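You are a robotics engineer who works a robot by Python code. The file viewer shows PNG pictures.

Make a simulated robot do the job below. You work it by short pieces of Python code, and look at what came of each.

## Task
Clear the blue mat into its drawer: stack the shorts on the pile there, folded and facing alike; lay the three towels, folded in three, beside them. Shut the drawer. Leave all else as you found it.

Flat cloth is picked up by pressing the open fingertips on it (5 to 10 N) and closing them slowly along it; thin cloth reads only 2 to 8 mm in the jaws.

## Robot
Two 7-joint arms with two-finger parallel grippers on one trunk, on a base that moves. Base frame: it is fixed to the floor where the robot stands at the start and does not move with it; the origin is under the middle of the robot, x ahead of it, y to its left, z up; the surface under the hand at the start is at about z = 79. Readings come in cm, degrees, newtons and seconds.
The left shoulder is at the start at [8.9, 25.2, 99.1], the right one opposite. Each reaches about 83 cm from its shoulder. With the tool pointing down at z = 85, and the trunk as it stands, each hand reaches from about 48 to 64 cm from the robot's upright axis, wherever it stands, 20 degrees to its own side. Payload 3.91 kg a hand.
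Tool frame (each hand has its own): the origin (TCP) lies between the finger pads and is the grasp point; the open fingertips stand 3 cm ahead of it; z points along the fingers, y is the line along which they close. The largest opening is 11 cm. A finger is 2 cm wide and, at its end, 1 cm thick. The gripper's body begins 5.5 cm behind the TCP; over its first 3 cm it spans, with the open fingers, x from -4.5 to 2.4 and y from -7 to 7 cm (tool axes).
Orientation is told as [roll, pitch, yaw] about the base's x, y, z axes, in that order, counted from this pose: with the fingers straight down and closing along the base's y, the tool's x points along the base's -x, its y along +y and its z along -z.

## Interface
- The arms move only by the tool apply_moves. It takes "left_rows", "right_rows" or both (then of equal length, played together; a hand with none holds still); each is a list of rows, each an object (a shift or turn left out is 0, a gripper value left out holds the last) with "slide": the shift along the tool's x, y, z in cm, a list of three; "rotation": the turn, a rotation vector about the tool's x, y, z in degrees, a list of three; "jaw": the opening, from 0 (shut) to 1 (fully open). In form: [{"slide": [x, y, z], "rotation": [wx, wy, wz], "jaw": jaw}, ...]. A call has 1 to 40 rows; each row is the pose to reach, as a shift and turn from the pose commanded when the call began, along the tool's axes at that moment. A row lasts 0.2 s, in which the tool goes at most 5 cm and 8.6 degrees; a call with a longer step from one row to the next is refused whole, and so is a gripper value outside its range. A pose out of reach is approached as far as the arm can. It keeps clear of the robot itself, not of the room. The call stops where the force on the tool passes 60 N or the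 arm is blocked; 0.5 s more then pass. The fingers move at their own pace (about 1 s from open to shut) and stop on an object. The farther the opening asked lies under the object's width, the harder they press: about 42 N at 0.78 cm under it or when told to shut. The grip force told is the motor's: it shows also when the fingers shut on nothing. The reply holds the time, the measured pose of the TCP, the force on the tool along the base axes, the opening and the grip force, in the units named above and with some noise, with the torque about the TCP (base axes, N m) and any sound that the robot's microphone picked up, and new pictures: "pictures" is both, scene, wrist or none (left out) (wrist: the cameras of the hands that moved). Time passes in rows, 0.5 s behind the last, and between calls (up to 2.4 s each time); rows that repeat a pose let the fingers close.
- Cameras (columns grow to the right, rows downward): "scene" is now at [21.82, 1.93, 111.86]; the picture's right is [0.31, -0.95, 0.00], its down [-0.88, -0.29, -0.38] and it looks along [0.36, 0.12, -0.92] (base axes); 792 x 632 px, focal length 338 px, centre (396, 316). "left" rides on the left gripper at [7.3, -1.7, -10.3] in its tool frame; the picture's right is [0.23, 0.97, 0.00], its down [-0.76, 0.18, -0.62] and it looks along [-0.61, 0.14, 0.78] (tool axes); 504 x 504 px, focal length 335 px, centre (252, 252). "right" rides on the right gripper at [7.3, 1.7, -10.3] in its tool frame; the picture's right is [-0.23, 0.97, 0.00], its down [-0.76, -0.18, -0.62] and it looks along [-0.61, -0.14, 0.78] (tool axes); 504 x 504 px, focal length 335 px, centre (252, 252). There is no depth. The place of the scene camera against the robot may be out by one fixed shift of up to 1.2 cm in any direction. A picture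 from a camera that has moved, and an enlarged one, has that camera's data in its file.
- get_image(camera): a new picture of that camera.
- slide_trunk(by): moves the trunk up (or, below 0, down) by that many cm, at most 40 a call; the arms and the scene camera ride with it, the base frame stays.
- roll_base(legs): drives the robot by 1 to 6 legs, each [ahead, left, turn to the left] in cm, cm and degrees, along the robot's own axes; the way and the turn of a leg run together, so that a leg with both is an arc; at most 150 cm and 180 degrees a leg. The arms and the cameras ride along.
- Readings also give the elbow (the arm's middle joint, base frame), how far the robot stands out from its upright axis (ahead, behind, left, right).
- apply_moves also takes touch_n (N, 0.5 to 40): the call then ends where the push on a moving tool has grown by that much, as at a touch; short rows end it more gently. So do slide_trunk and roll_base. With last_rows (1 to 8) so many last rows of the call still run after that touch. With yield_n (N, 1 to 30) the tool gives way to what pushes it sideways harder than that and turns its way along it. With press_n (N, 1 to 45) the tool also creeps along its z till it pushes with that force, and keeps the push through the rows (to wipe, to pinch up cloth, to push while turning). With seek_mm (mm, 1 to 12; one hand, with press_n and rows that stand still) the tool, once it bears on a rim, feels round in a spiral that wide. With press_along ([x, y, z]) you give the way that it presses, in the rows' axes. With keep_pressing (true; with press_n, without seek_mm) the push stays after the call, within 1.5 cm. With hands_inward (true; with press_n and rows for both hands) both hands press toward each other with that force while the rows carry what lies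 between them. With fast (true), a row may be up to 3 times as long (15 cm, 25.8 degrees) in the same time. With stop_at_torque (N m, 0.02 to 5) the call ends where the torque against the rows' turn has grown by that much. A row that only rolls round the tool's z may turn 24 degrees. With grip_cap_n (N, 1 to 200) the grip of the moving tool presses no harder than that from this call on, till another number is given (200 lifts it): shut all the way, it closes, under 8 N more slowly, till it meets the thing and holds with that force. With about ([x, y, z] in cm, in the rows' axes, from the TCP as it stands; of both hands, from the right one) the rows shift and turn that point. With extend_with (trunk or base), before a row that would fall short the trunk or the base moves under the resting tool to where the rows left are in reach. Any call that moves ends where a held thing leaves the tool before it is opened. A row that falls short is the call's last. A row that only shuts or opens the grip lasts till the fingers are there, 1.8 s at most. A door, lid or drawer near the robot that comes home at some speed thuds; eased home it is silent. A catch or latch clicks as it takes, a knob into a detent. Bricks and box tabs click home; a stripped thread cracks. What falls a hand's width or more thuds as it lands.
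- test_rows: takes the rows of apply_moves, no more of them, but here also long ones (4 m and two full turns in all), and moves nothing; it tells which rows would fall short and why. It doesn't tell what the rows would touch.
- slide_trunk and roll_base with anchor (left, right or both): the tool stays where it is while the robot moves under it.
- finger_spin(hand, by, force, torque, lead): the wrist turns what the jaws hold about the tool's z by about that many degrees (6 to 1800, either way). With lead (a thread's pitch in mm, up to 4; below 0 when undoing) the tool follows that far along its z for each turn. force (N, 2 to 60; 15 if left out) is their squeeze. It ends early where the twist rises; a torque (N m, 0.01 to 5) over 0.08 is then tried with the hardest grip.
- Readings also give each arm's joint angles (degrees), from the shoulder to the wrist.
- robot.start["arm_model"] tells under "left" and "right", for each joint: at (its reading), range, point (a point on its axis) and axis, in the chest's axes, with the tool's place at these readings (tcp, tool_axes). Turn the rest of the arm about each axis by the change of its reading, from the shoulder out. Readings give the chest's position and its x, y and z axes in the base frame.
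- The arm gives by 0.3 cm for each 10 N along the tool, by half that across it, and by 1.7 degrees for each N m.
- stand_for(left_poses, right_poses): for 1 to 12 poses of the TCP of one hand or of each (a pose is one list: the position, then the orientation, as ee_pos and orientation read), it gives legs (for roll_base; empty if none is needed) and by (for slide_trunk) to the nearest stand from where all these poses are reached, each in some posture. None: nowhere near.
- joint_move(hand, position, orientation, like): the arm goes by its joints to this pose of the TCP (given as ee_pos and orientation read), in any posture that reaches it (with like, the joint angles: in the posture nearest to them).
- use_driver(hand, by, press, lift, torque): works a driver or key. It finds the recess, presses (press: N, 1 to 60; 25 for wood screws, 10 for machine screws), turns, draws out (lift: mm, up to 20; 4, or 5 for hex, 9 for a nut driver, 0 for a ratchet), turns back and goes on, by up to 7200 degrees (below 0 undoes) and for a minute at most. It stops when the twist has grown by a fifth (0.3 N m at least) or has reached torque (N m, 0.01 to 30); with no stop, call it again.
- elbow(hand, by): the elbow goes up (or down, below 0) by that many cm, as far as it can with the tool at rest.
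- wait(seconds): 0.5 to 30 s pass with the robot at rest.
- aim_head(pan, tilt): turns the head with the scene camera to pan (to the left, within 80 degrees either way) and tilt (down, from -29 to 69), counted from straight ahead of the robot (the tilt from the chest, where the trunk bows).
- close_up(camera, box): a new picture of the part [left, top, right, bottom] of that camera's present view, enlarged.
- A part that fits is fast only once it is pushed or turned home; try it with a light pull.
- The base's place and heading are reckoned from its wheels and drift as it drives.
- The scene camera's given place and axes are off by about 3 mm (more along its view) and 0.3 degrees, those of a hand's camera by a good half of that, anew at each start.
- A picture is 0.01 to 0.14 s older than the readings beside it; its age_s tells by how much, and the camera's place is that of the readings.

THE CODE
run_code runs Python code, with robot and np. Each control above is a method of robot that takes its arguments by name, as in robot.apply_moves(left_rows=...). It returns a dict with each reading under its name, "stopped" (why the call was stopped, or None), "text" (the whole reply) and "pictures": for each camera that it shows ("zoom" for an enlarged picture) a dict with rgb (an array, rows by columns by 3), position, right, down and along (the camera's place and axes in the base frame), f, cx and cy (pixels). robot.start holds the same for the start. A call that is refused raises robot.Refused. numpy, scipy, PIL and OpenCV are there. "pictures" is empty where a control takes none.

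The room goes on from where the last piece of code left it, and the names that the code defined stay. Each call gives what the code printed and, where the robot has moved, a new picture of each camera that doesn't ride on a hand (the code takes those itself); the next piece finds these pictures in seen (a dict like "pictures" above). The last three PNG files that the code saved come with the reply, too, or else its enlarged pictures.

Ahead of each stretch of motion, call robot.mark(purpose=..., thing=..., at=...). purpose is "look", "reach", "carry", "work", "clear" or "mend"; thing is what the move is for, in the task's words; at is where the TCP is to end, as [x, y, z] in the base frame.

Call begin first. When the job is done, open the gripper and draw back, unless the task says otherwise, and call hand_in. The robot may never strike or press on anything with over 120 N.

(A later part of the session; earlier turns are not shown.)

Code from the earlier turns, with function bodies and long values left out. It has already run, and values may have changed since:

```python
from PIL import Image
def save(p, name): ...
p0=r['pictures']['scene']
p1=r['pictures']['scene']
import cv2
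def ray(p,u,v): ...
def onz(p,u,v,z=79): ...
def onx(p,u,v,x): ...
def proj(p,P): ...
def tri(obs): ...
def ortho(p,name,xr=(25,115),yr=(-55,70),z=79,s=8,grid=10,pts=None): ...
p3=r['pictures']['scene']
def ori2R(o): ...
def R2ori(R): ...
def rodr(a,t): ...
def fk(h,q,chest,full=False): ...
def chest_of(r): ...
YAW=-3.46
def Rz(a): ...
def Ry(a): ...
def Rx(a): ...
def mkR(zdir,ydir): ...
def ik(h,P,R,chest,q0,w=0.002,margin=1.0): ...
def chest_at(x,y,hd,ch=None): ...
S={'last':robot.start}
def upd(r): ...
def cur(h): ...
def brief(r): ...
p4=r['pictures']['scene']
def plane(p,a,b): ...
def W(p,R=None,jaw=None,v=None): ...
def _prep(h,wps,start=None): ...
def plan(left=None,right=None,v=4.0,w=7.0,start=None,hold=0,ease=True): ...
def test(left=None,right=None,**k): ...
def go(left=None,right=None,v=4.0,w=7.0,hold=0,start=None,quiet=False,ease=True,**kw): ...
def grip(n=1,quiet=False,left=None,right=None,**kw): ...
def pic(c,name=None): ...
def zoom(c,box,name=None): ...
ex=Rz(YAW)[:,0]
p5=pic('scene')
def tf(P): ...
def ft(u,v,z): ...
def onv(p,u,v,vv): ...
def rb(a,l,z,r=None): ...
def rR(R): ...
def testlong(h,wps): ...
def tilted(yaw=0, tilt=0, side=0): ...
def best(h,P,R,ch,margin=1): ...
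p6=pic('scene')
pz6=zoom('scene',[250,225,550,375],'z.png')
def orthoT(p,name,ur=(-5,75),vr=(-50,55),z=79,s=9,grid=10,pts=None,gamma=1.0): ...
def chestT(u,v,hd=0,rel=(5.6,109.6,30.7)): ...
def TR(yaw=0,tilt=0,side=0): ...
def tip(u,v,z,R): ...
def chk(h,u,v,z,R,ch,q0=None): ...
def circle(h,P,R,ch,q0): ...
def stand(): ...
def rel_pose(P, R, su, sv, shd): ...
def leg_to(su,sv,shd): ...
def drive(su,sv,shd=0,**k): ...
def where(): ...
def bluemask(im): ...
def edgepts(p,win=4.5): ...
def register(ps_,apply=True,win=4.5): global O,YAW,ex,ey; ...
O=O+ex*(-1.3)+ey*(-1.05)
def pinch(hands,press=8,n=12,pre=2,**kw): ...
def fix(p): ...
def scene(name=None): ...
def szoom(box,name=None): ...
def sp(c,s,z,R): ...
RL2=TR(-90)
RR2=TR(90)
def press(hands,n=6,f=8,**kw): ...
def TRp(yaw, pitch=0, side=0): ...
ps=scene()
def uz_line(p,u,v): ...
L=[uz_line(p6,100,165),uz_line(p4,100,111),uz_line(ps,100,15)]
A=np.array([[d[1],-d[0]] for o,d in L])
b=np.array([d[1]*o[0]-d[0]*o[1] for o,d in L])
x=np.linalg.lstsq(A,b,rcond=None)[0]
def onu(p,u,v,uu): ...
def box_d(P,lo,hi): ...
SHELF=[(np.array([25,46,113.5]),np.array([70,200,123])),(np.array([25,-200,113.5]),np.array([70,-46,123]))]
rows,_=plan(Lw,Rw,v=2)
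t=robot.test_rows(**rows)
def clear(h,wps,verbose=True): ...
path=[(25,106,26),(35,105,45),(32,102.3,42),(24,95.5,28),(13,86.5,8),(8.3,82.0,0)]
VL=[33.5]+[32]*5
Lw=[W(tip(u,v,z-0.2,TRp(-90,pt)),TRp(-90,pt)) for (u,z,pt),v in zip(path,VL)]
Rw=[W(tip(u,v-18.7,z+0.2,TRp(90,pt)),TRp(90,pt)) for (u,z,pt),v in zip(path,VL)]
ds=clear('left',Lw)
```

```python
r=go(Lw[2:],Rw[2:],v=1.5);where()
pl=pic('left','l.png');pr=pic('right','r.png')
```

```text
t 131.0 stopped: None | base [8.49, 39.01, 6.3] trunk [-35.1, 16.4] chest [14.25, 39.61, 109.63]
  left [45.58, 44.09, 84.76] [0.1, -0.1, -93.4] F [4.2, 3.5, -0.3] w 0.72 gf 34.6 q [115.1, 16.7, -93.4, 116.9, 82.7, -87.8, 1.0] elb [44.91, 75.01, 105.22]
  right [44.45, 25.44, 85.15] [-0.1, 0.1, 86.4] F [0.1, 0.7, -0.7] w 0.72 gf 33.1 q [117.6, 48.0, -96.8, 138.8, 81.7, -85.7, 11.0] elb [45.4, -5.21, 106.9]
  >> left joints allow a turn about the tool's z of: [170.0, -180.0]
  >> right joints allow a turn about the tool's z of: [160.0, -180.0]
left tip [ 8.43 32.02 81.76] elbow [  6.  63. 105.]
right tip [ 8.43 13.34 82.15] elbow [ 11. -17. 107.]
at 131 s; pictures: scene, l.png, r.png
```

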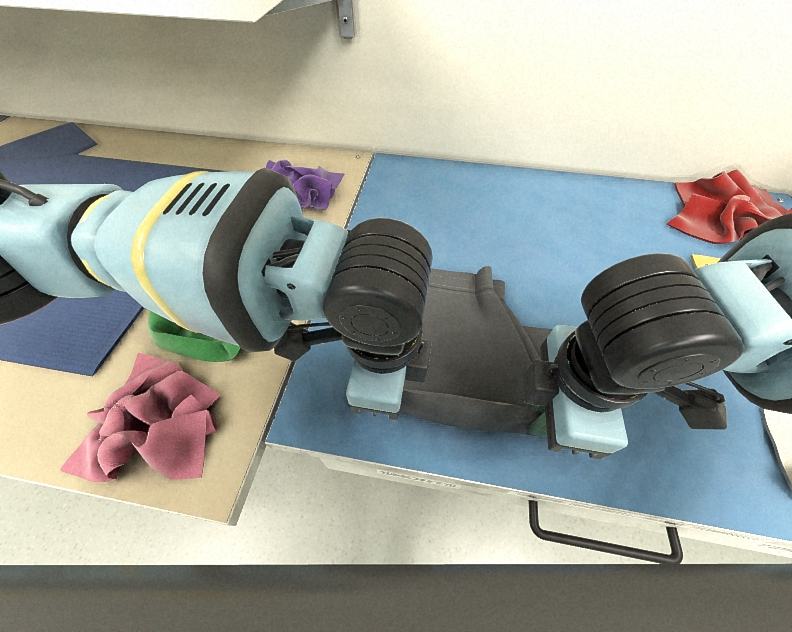

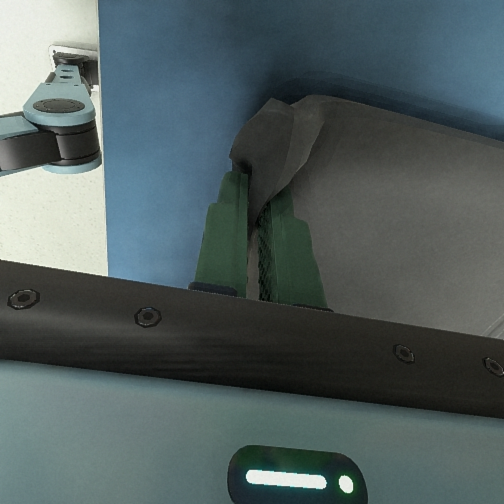

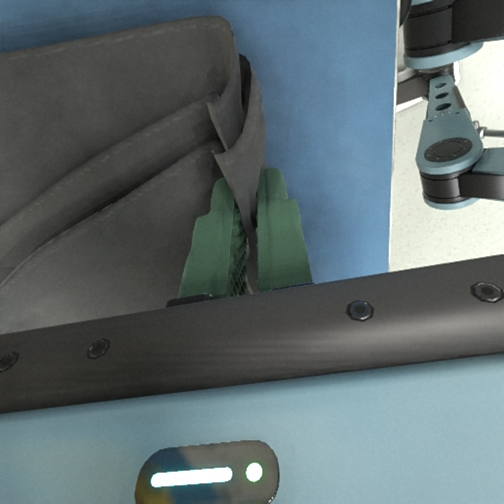

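```python
robot.mark(purpose='clear', thing='shorts', at=list(tip(10,36,92,RL2)))
Lw=[W(tip(6.2,32,81.8,TRp(-90,-3)),TRp(-90,-3),0.42,v=0.5),W(tip(3.2,32,82.6,TRp(-90,-10)),TRp(-90,-10),0.42,v=1.2),W(tip(5,34,89,TRp(-90,-8)),TRp(-90,-8),0.42),W(tip(12,36,93,TRp(-70,0)),TRp(-70,0),0.42)]
Rw=[W(tip(6.2,13.3,82.2,TRp(90,-3)),TRp(90,-3),0.42,v=0.5),W(tip(3.2,13.3,83,TRp(90,-10)),TRp(90,-10),0.42,v=1.2),W(tip(5,12,89,TRp(90,-8)),TRp(90,-8),0.42),W(tip(20,-6,93,TRp(60,0)),TRp(60,0),0.42)]
rows,_=plan(Lw,Rw,v=3);t=robot.test_rows(**rows);print(len(rows['left_rows']),t['text'])
if 'every row' in t['text']:
    r=go(Lw,Rw,v=3);where()
    ps=scene();register(ps,False);pz=szoom([340,230,600,470],'z.png')
    orthoT(pz,'o.png',z=80,ur=(-5,40),vr=(-5,50),s=14,grid=5,gamma=0.7)
```

```text
18 every row is in reach
t 135.1 stopped: None | base [8.49, 39.01, 6.3] trunk [-35.1, 16.4] chest [14.26, 39.61, 109.69]
  left [49.37, 47.81, 95.98] [-0.2, 0.0, -73.4] F [3.1, 2.8, -0.1] w 4.61 gf 0.2 q [125.5, 22.2, -84.0, 112.8, 97.3, -95.4, 11.6] elb [43.8, 78.01, 111.71]
  right [54.79, 5.34, 96.03] [0.2, -0.1, 56.6] F [-0.8, 0.0, -0.1] w 4.63 gf 0.0 q [125.5, 76.4, -83.8, 118.6, 96.5, -98.9, -7.7] elb [32.7, -15.59, 109.88]
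  >> left joints allow a turn about the tool's z of: [180.0, -160.0]
  >> right joints allow a turn about the tool's z of: [180.0, -160.0]
left tip [11.97 35.96 92.98] elbow [  5.  66. 112.]
right tip [19.95 -6.09 93.03] elbow [ -1. -28. 110.]
register du 0.15 dv 0.33 dyaw -1.33 {'L': (8, 27), 'R': (0, 0), 'F': (28, 58), 'B': (36, 66)}
at 135 s; pictures: scene, z.png, o.png
```

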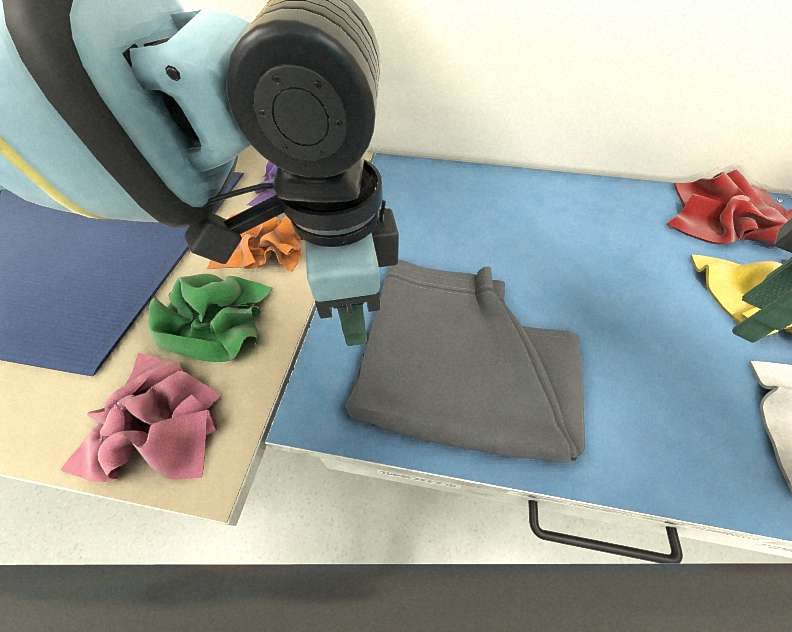

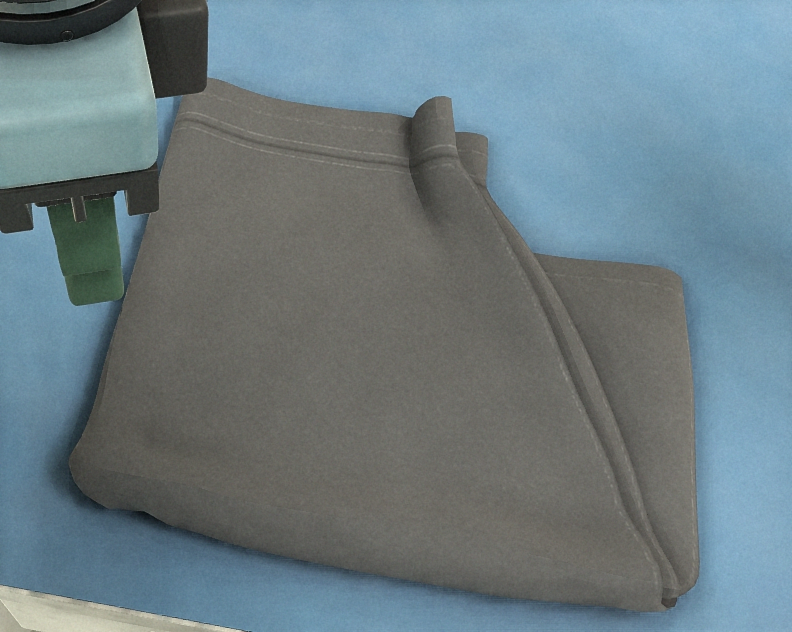

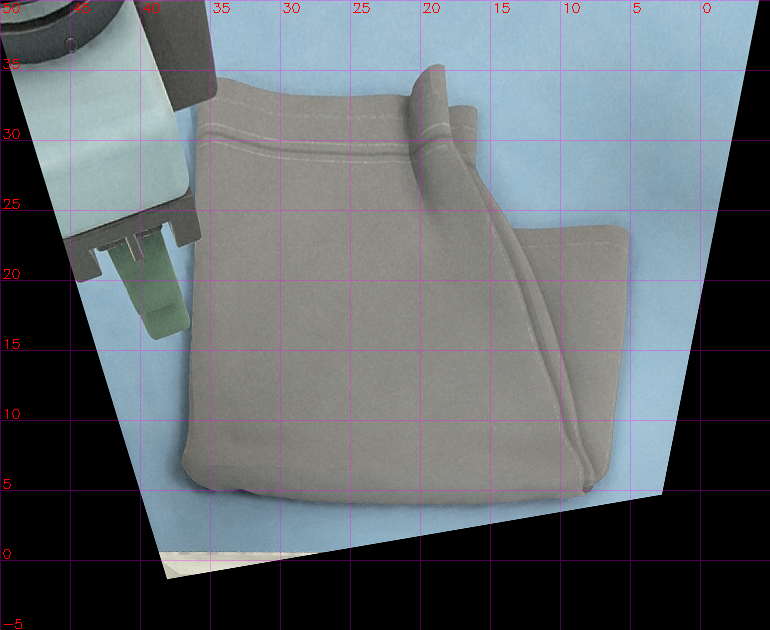

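```python
robot.mark(purpose='mend', thing='shorts', at=list(tip(30.5,14,81,RR2)))
Rw=[W(tip(30.3,19,88.5,RR2),RR2,0.0),W(tip(30.3,23.8,84.5,RR2),RR2,0.0,v=2.5),W(tip(30.3,23.2,81.0,RR2),RR2,0.0,v=1.5),W(tip(30.3,18,80.9,RR2),RR2,0.0,v=1.0),W(tip(30.3,15,80.9,RR2),RR2,0.0,v=1.0),W(tip(29,10,85,RR2),RR2,0.0,v=2.5),W(tip(22,-6,95,TRp(45,0)),TRp(45,0),0.4)]
rows,_=plan(None,Rw);t=robot.test_rows(**rows);print(len(rows['right_rows']),t['text'])
if 'every row' in t['text']:
    r=go(None,Rw);where()
    pz=szoom([340,230,600,470],'z.png')
```

```text
32 every row is in reach
t 142.2 stopped: None | base [8.49, 39.01, 6.2] trunk [-35.1, 16.4] chest [14.26, 39.59, 109.69]
  left [49.37, 47.79, 96.01] [0.0, 0.0, -73.5] F [3.0, 3.1, -0.1] w 4.61 gf 0.1 q [126.0, 22.2, -84.4, 112.8, 97.5, -95.0, 11.6] elb [43.82, 77.99, 111.89]
  right [56.79, 5.39, 98.02] [-0.1, -0.1, 41.3] F [-0.5, 0.0, -0.2] w 4.44 gf 0.1 q [130.8, 73.2, -86.9, 113.6, 97.8, -100.4, 6.0] elb [34.22, -14.81, 110.98]
  >> right joints allow a turn about the tool's z of: [160.0, -170.0]
left tip [11.98 35.95 93.01] elbow [  5.  66. 112.]
right tip [21.96 -5.93 95.02] elbow [  1. -27. 111.]
at 142 s; pictures: scene, z.png
```

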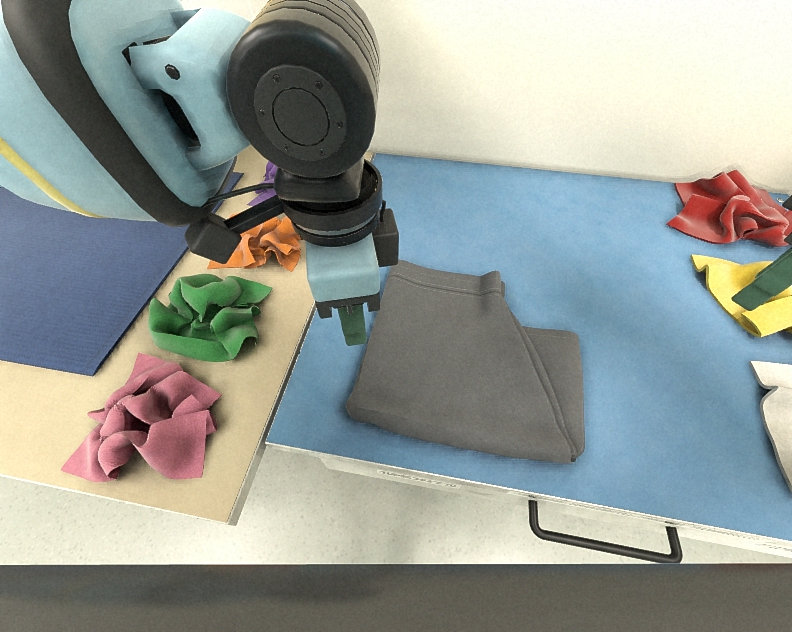

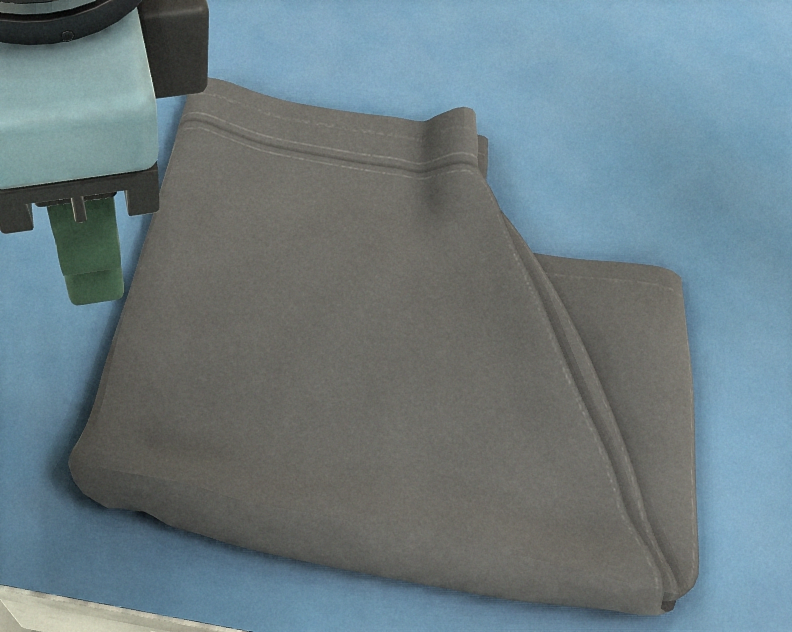

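```python
robot.mark(purpose='reach', thing='towels', at=list(tip(20,-22,90,TR())))
r=drive(-24,-18,0);where()
ps=scene();register(ps,False);pl=pic('left','l.png');pr=pic('right')
orthoT(ps,'o.png',z=79.3,ur=(-5,75),vr=(-55,15),s=11,grid=5)
```

```text
t 146.4 stopped: None | base [10.25, -4.65, -3.3] trunk [-35.1, 16.4] chest [15.79, -4.99, 109.7]
  left [51.8, -2.77, 96.0] [0.0, 0.1, -83.1] F [3.6, 2.2, -0.2] w 4.61 gf 0.1 q [126.0, 22.2, -84.4, 112.8, 97.5, -95.0, 11.6] elb [51.3, 28.02, 111.9]
  right [52.05, -45.83, 97.99] [-0.1, -0.1, 31.8] F [-0.7, -0.3, -0.5] w 4.44 gf 0.1 q [130.8, 73.2, -86.9, 113.6, 97.8, -100.4, 6.0] elb [26.39, -61.9, 110.99]
  stand [-23.9 -18.8   0.2]
left tip [ 17.46 -14.37  93.  ] elbow [ 15.  16. 112.]
right tip [ 20.32 -57.34  94.99] elbow [ -4. -75. 111.]
register du 0.37 dv 1.00 dyaw -0.25 {'L': (20, 22), 'R': (62, 65), 'F': (46, 70), 'B': (11, 16)}
at 146 s; pictures: scene, l.png, o.png
```

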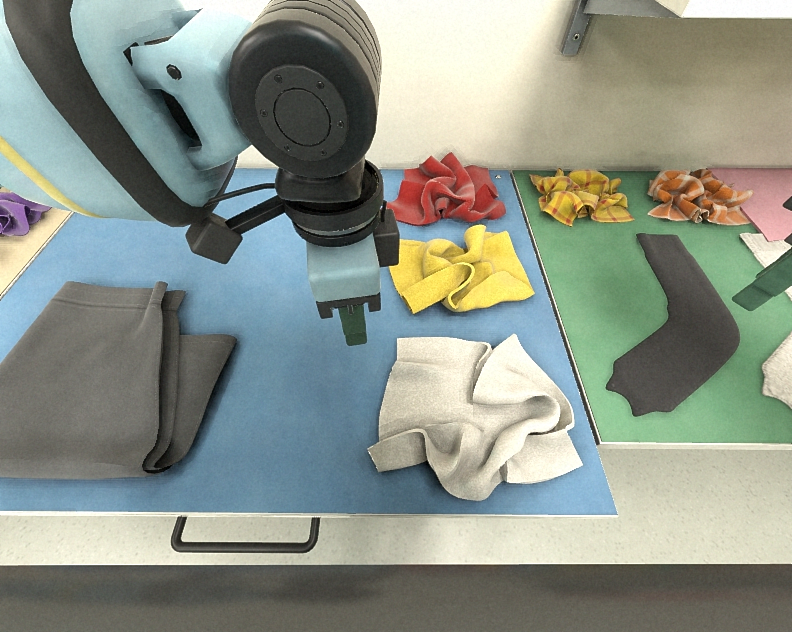

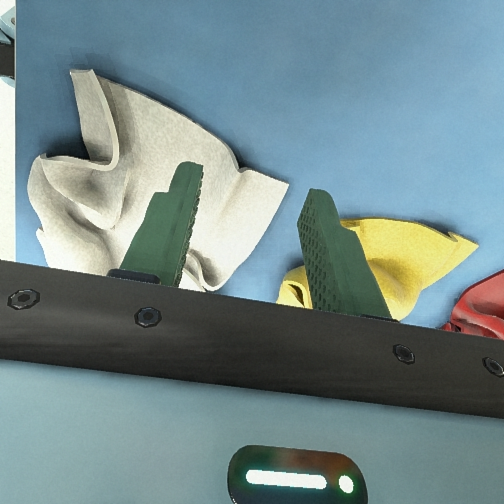

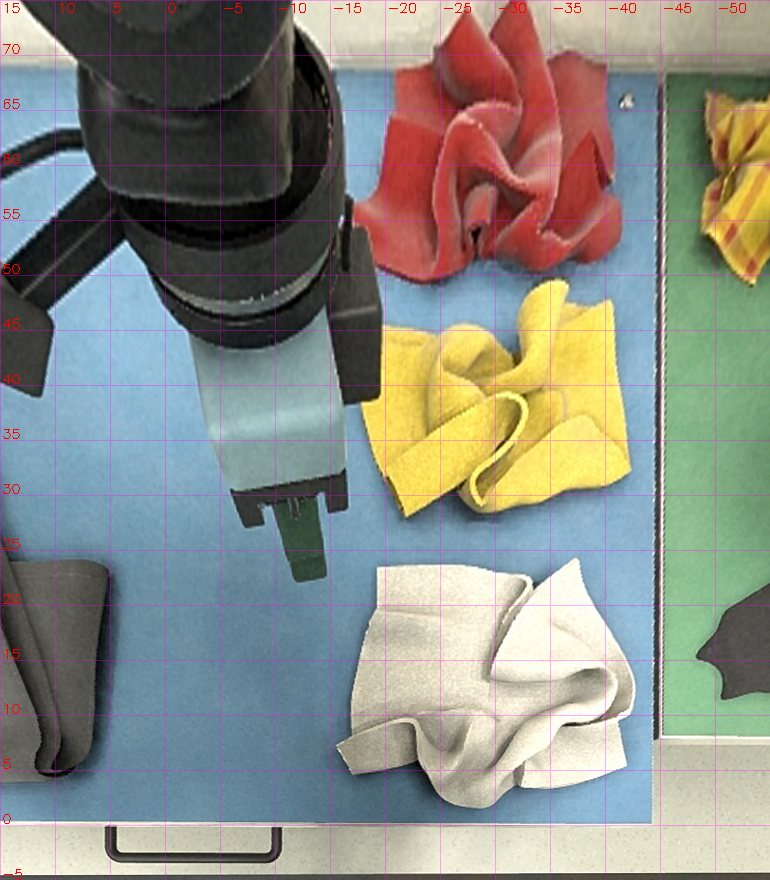

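```python
register(ps,True)
pw=szoom([355,320,595,510],'zw.png');py=szoom([380,205,545,325],'zy.png');prd=szoom([375,135,520,245],'zr.png')
plw=zoom('left',[10,50,300,300])
```

```text
register du 0.37 dv 1.00 dyaw -0.25 {'L': (20, 22), 'R': (62, 65), 'F': (46, 70), 'B': (11, 16)}
at 146 s; pictures: zw.png, zy.png, zr.png
```

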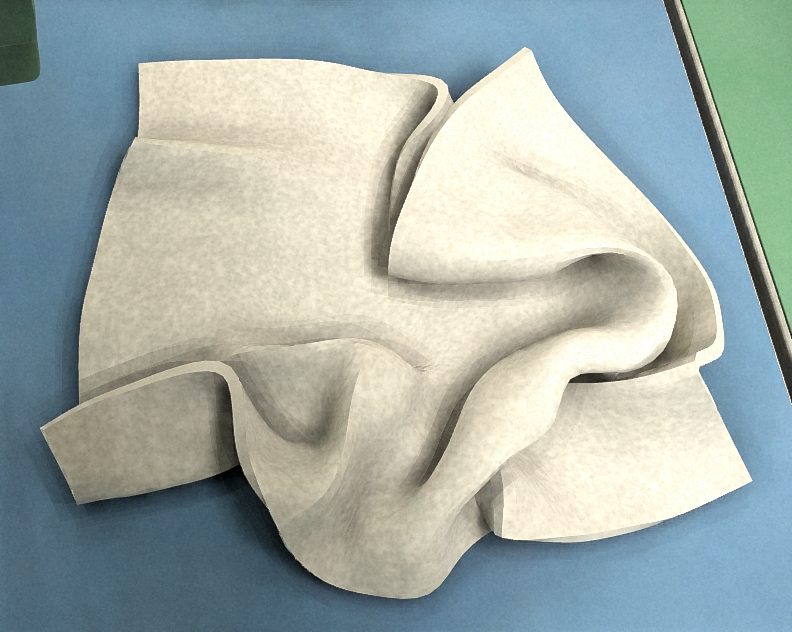

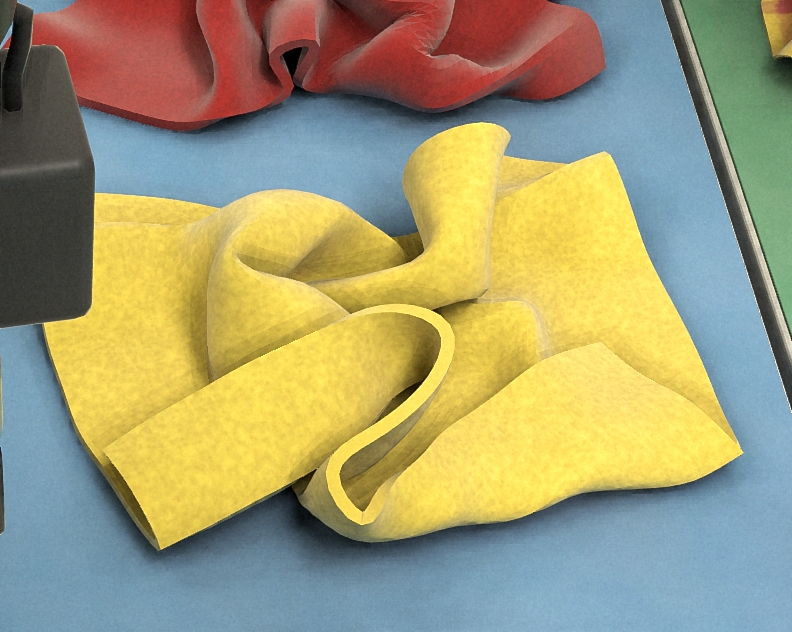

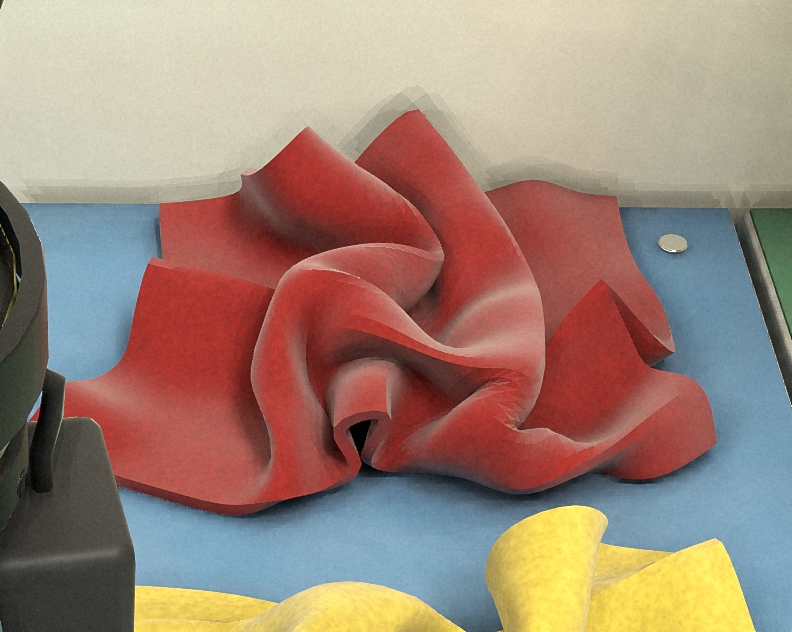

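```python
O0=np.array([36.6,13.6,0]);Y0=-3.46
def reframe(p,Oold,Yold):
    # an old picture, re-expressed so that its bench frame coincides with the present one
    M=Rz(YAW-Yold);q=dict(p);q['position']=O+M@(np.array(p['position'])-Oold)
    for k in ('right','down','along'): q[k]=M@np.array(p[k])
    return q
q0,q1,q3,q6=[reframe(p,O0,Y0) for p in (p0,p1,p3,pz6)]
def T3(name,obs):
    X,e=tri(obs);print(name,tf(X).round(1),np.round(np.abs(e).max(),1));return tf(X)
T3('FL',[(pw,139,63),(q0,562,180),(q3,206,326),(q1,453,397)])
T3('FL hand',[(pw,139,63),(pl,289,184)])
T3('FR',[(pw,527,48),(q0,731,207),(q3,317,253),(q1,583,391)])
T3('NR',[(pw,752,481),(q0,767,378),(q3,428,313),(q1,706,549)])
T3('NL',[(pw,41,428),(q0,511,269),(q1,433,510),(pl,93,69)])
print(tf(onz(pw,139,63,79.35)),tf(onz(pl,289,184,79.35)),tf(onz(pw,752,481,79.35)),tf(onz(pl,15,100,79)))
orthoT(pw,'o.png',z=79.4,ur=(-2,28),vr=(-48,-12),s=22,grid=2)
```

```text
FL [ 22.9 -20.1  79.7] 1.1
FL hand [ 22.9 -20.   79.1] 5.1
FR [ 21.8 -36.8  83.1] 3.4
NR [  5.1 -42.4  80.4] 2.6
NL [  6.4 -16.8  82. ] 3.9
[ 23.09 -20.19  79.35] [ 22.63 -19.76  79.35] [  5.2  -42.92  79.35] [  0.29 -22.08  79.  ]
at 146 s; pictures: o.png
```

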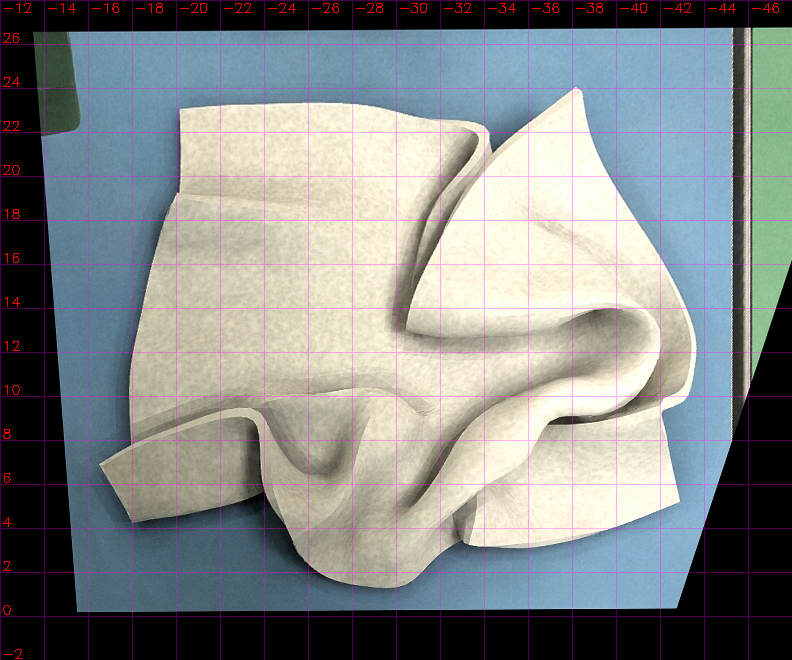

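```python
def crop(p,box,s=3.2):
    im=np.asarray(p['rgb']).astype(np.uint8)[box[1]:box[3],box[0]:box[2]]
    im=cv2.resize(im,None,fx=s,fy=s,interpolation=cv2.INTER_CUBIC)
    return np.clip((im/255.)**1.8*255,0,255).astype(np.uint8)
Image.fromarray(crop(p3,[195,240,440,455])).save('a.png')
Image.fromarray(crop(p0,[500,170,792,390],2.8)).save('b.png')
Image.fromarray(crop(pz6,[690,300,792,450],4)).save('c.png')
Image.fromarray(crop(p5,[520,250,680,335],5)).save('c.png')
```

```text
at 146 s; pictures: a.png, b.png, c.png
```

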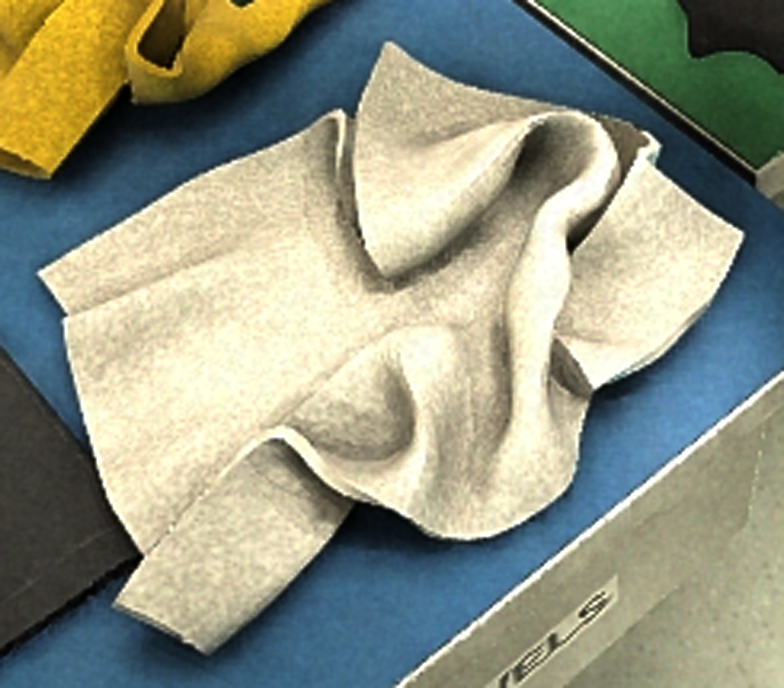

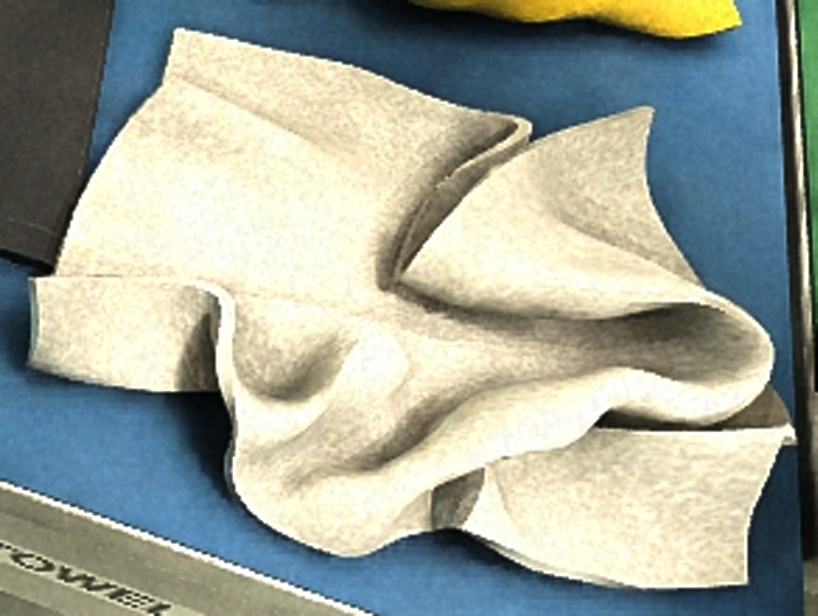

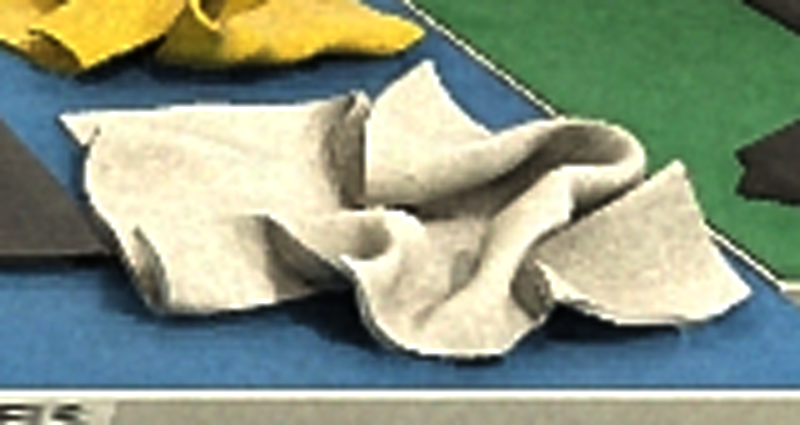

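```python
T3('flap top',[(pw,215,365),(pl,115,165),(q0,577,272)])
T3('flap foot',[(pw,78,503),(pl,71,71),(q0,511,301)])
RLw=TRp(-179,-15,0);RRw=TRp(110,0,0)
robot.mark(purpose='reach', thing='white towel', at=list(tip(21.6,-22.5,79.4,RLw)))
Lw=[W(tip(21,-19,89,TRp(-135,-10)),TRp(-135,-10),0.37),W(tip(21.6,-22.5,84.5,RLw),RLw,0.37)]
Rw=[W(tip(10,-36,91,TRp(75,0,5)),TRp(75,0,5),0.42),W(tip(6.0,-18.3,86,RRw),RRw,0.42)]
rows,_=plan(Lw,Rw);t=robot.test_rows(**rows);print(len(rows['left_rows']),t['text'])
Lw2=Lw+[W(tip(21.6,-22.5,79.4,RLw),RLw,0.37)];Rw2=Rw+[W(tip(6.0,-18.3,80.2,RRw),RRw,0.42)]
rows,_=plan(Lw2,Rw2);t=robot.test_rows(**rows);print(len(rows['left_rows']),t['text'])
```

```text
flap top [  8.7 -23.1  81.6] 3.0
flap foot [  4.3 -18.1  79.7] 1.4
16 every row is in reach
17 every row is in reach
at 146 s; pictures: scene
```

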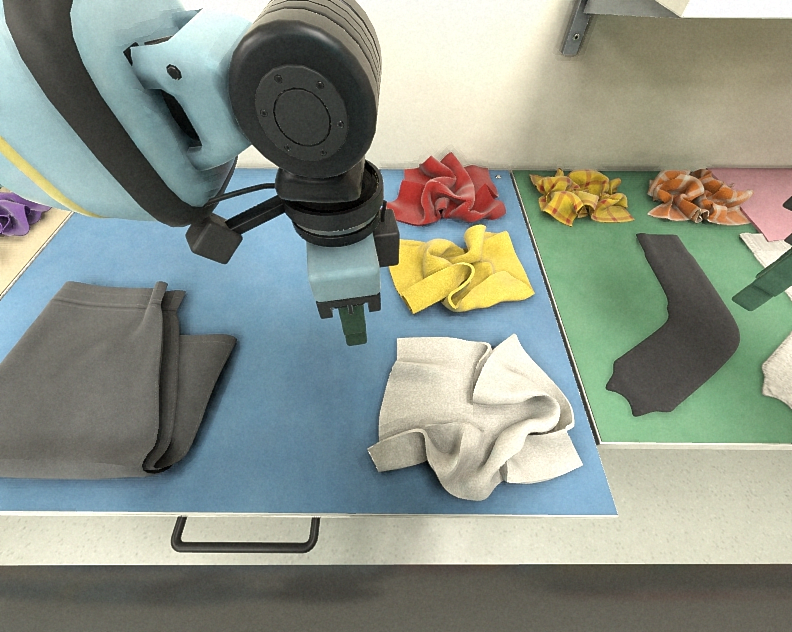

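```python
r=go(Lw,Rw);where()
def mark_on(p,pts,name,lines=()):
    im=np.asarray(p['rgb']).astype(np.uint8).copy()
    for q in pts:
        u=proj(p,ft(*q));cv2.circle(im,(int(u[0]),int(u[1])),5,(255,0,255),1)
    for a,b in lines:
        u=proj(p,ft(*a));w=proj(p,ft(*b));cv2.line(im,(int(u[0]),int(u[1])),(int(w[0]),int(w[1])),(255,0,0),1)
    if name: Image.fromarray(im).save(name)
    return im
def foot(u,v,z,R,jaw):
    out=[]
    for s in (1,-1):
        c=[tf(ft(u,v,z)+R@np.array([a,s*(jaw*5.5+b),0])) for a,b in ((-.9,0),(.9,0),(.9,.9),(-.9,.9))]
        out+=[(c[i],c[(i+1)%4]) for i in range(4)]
    return out
pl=pic('left');pr=pic('right')
mark_on(pl,[(22.7,-19.85,79.4)],'l.png',foot(21.6,-22.5,79.4,RLw,0.37));mark_on(pr,[(6.4,-16.8,82),(8.7,-23.1,81.6)],'r.png',foot(6,-18.3,80.2,RRw,0.42));
```

```text
t 150.1 stopped: None | base [10.25, -4.63, -3.3] trunk [-35.1, 16.4] chest [15.78, -4.91, 109.75]
  left [56.54, -10.15, 87.38] [-0.1, -15.1, 177.4] F [5.4, 3.5, 0.3] w 4.13 gf 0.0 q [112.3, 6.5, -84.0, 81.6, 95.7, -97.5, -103.4] elb [52.09, 18.9, 104.21]
  right [40.52, -4.94, 88.99] [0.2, 0.1, 106.2] F [-0.1, 0.4, -0.3] w 4.63 gf 0.0 q [122.3, 9.2, -92.7, 124.3, 90.2, -87.1, 5.4] elb [49.1, -34.49, 109.6]
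  >> left joints allow a turn about the tool's z of: [60.0, -280.0]
  >> right joints allow a turn about the tool's z of: [160.0, -170.0]
left tip [ 21.58 -22.36  84.48] elbow [ 16.   6. 104.]
right tip [  6.03 -18.2   85.99] elbow [ 17. -47. 110.]
at 150 s; pictures: scene, l.png, r.png
```

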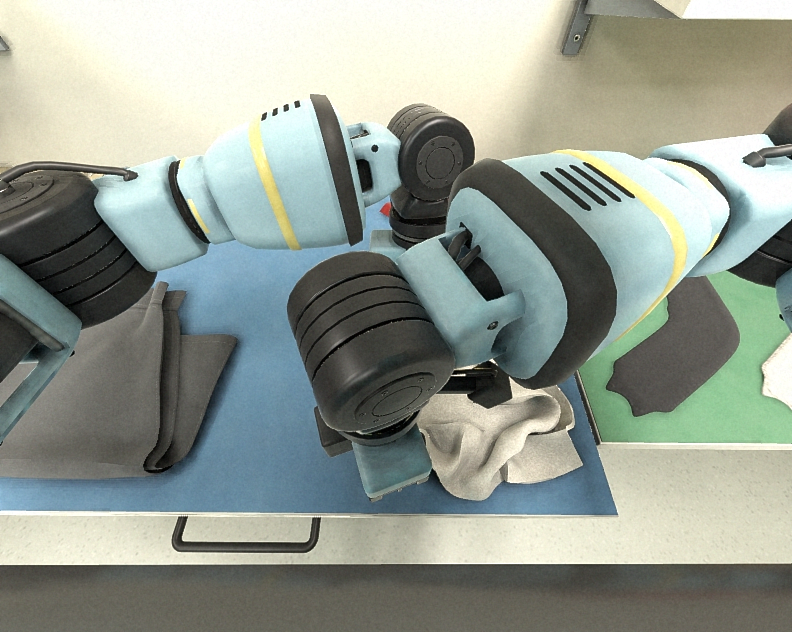

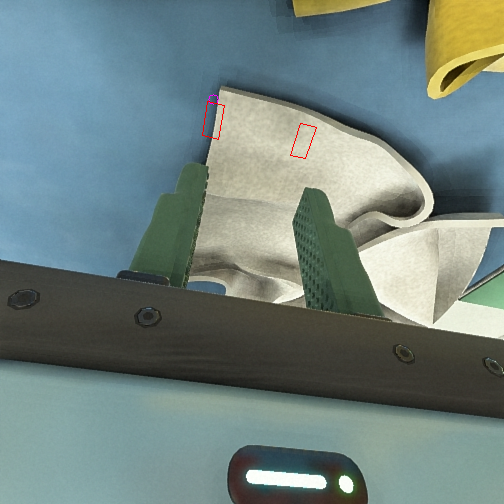

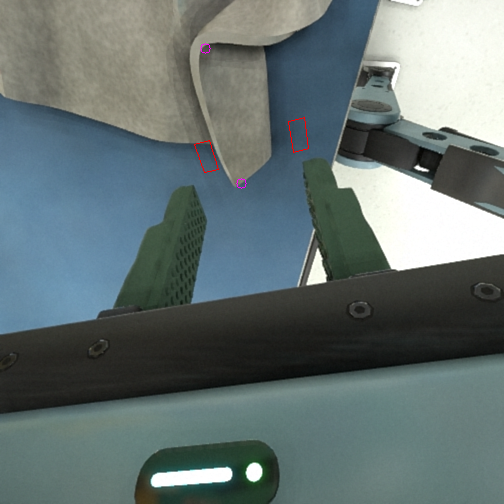

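```python
print(tf(onz(pl,220,89,79.4)))
r=go([W(tip(21.7,-23.1,80.4,RLw),RLw)],[W(tip(6.1,-18.3,80.2,RRw),RRw)],v=2);where()
r=grip(right=0.0,quiet=True)
r=pinch(['left'],press=8,n=4,pre=6)
pl=pic('left','l.png');pr=pic('right','r.png')
```

```text
[ 23.33 -20.08  79.4 ]
t 151.3 stopped: None | base [10.25, -4.63, -3.3] trunk [-35.1, 16.4] chest [15.82, -4.9, 109.66]
  left [56.64, -10.95, 83.37] [-0.1, -15.1, 177.4] F [5.3, 3.3, 0.2] w 4.13 gf 0.1 q [109.8, 5.0, -87.2, 78.8, 93.5, -93.7, -105.1] elb [51.78, 18.1, 102.49]
  right [40.55, -5.06, 83.18] [0.2, 0.0, 106.1] F [-0.3, 0.0, -0.1] w 4.63 gf 0.0 q [117.6, 9.0, -99.9, 123.3, 81.9, -83.0, 5.5] elb [49.1, -34.4, 106.3]
  >> left joints allow a turn about the tool's z of: [60.0, -280.0]
  >> right joints allow a turn about the tool's z of: [170.0, -170.0]
left tip [ 21.73 -23.16  80.47] elbow [ 16.   6. 102.]
right tip [  6.07 -18.31  80.18] elbow [ 17. -47. 106.]
t 155.4 stopped: None | base [10.25, -4.63, -3.3] trunk [-35.1, 16.4] chest [15.79, -4.9, 109.66]
  left [56.22, -11.0, 82.14] [-0.4, -14.7, 177.0] F [6.0, 3.2, 6.3] w 0.34 gf 42.0 q [108.7, 4.8, -87.9, 79.1, 92.1, -93.1, -105.1] elb [51.71, 18.01, 101.8]
  right [40.51, -5.06, 83.2] [-0.1, 0.1, 106.1] F [-0.3, 0.2, -0.1] w 0.29 gf 41.5 q [117.7, 8.9, -100.0, 123.5, 81.6, -83.1, 5.8] elb [49.11, -34.4, 106.4]
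  >> left joints allow a turn about the tool's z of: [60.0, -280.0]
left tip [ 21.34 -23.21  79.24] elbow [ 16.   5. 102.]
right tip [  6.04 -18.32  80.2 ] elbow [ 17. -47. 106.]
at 155 s; pictures: scene, l.png, r.png
```

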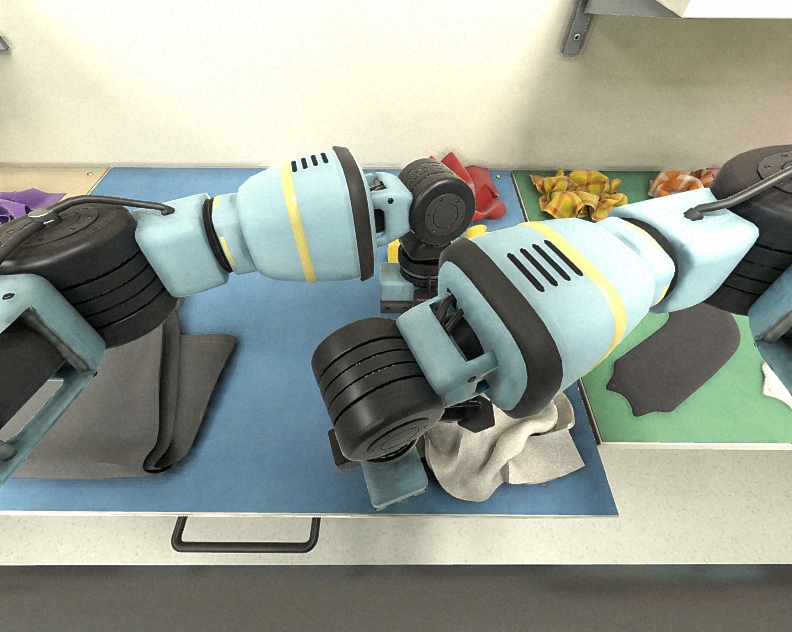

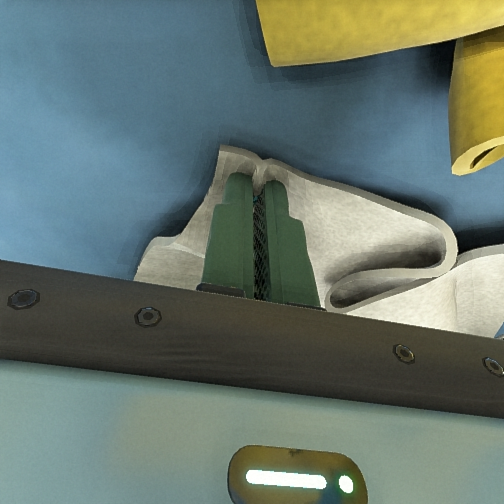

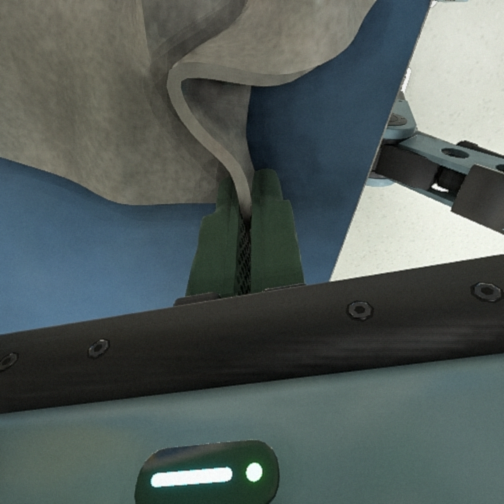

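```python
z=zoom('left',[190,120,330,260],'z.png')
```

```text
at 155 s; pictures: z.png
```

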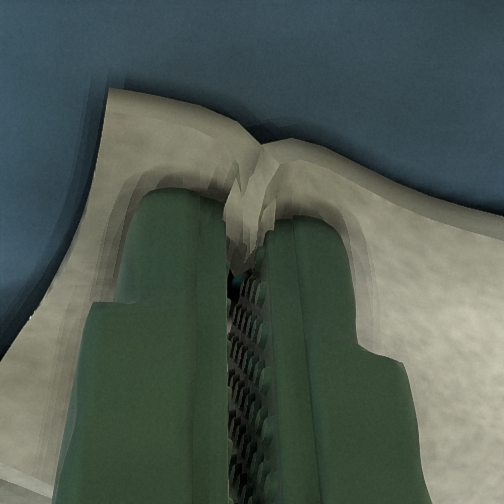

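```python
robot.mark(purpose='work', thing='white towel', at=list(tip(25,-1,115,TRp(-90,30))))
RL1=TRp(-170,-12,0);RR1=TRp(107,0,8)
r=go([W(tip(22,-22,87,RL1),RL1)],[W(tip(7,-20,87.5,RR1),RR1)],v=1.3);where()
pl=pic('left','l.png');pr=pic('right','r.png')
```

```text
t 157.4 stopped: None | base [10.25, -4.63, -3.3] trunk [-35.1, 16.4] chest [15.82, -4.89, 109.66]
  left [56.84, -9.7, 89.63] [-2.0, -12.3, -173.3] F [5.2, 3.2, 0.2] w 0.34 gf 42.2 q [114.5, 7.6, -82.7, 84.2, 95.5, -98.5, -92.8] elb [52.3, 19.61, 105.39]
  right [41.41, -7.26, 90.51] [-2.4, -7.6, 103.7] F [0.1, 0.2, -0.2] w 0.29 gf 42.1 q [121.9, 18.9, -89.6, 130.4, 88.4, -82.4, 4.8] elb [47.88, -40.0, 109.4]
  >> left joints allow a turn about the tool's z of: [80.0, -270.0]
  >> right joints allow a turn about the tool's z of: [170.0, -170.0]
left tip [ 21.99 -21.9   86.7 ] elbow [ 16.   7. 105.]
right tip [  7.08 -20.03  87.54] elbow [ 16. -53. 109.]
at 158 s; pictures: scene, l.png, r.png
```

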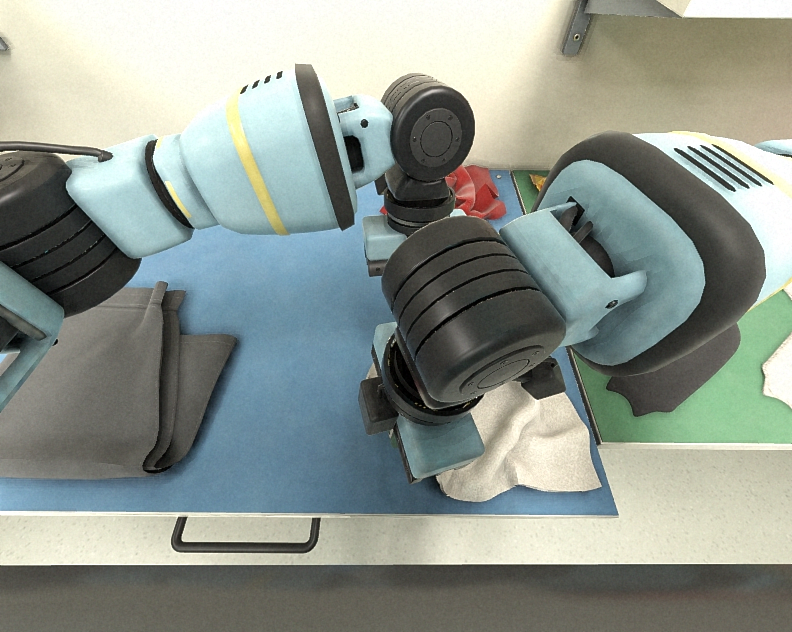

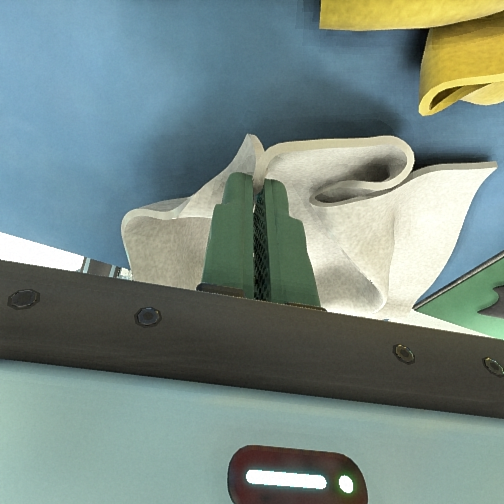

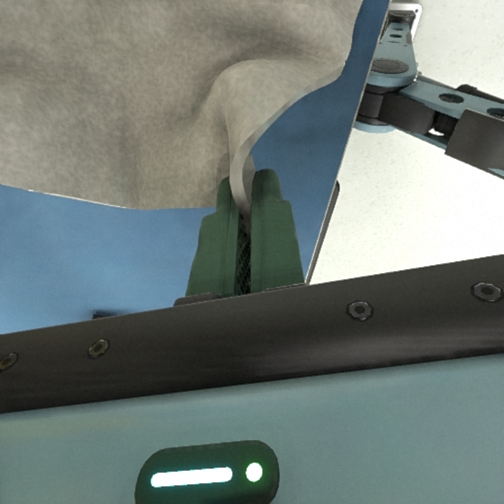

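```python
RLa=TRp(-130,5,-5);RRa=TRp(98,10,22)
RLb=TRp(-90,30,-8);RRb=TRp(90,30,35)
Lw=[W(tip(24,-12,101,RLa),RLa),W(tip(23,-1,116,RLb),RLb)]
Rw=[W(tip(12,-23,101.5,RRa),RRa),W(tip(23,-18.5,116,RRb),RRb)]
clear('right',Rw)
rows,_=plan(Lw,Rw,v=2.2,w=5);t=robot.test_rows(**rows);print(len(rows['left_rows']),t['text'])
if 'every row' in t['text']:
    r=go(Lw,Rw,v=2.2,w=5);where()
    r=upd(robot.aim_head(pan=0,tilt=42))
    pl=pic('left','l.png');pr=pic('right','r.png')
```

```text
right shelf clearance [14. 15. 16. 17. 18. 18. 18. 18. 18. 18.] lowest elbow 110
20 every row is in reach
t 162.1 stopped: None | base [10.25, -4.63, -3.3] trunk [-35.1, 16.4] chest [15.79, -4.91, 109.75]
  left [56.94, 11.42, 118.6] [30.3, -7.7, -93.7] F [4.4, 2.3, -0.1] w 0.31 gf 42.0 q [142.6, 45.5, -65.0, 115.9, 95.3, -103.2, -16.1] elb [43.21, 40.61, 119.31]
  right [55.91, -7.87, 118.15] [-30.3, -35.3, 86.4] F [-0.8, -0.5, -0.2] w 0.29 gf 42.3 q [140.5, 28.6, -68.8, 114.3, 86.6, -78.2, 11.9] elb [43.52, -45.3, 120.1]
  >> left joints allow a turn about the tool's z of: [150.0, -190.0]
  >> right joints allow a turn about the tool's z of: [160.0, -180.0]
left tip [ 22.88  -1.15 116.03] elbow [  6.  27. 119.]
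right tip [ 23.1  -18.62 116.04] elbow [ 12. -58. 120.]
at 164 s; pictures: scene, l.png, r.png
```

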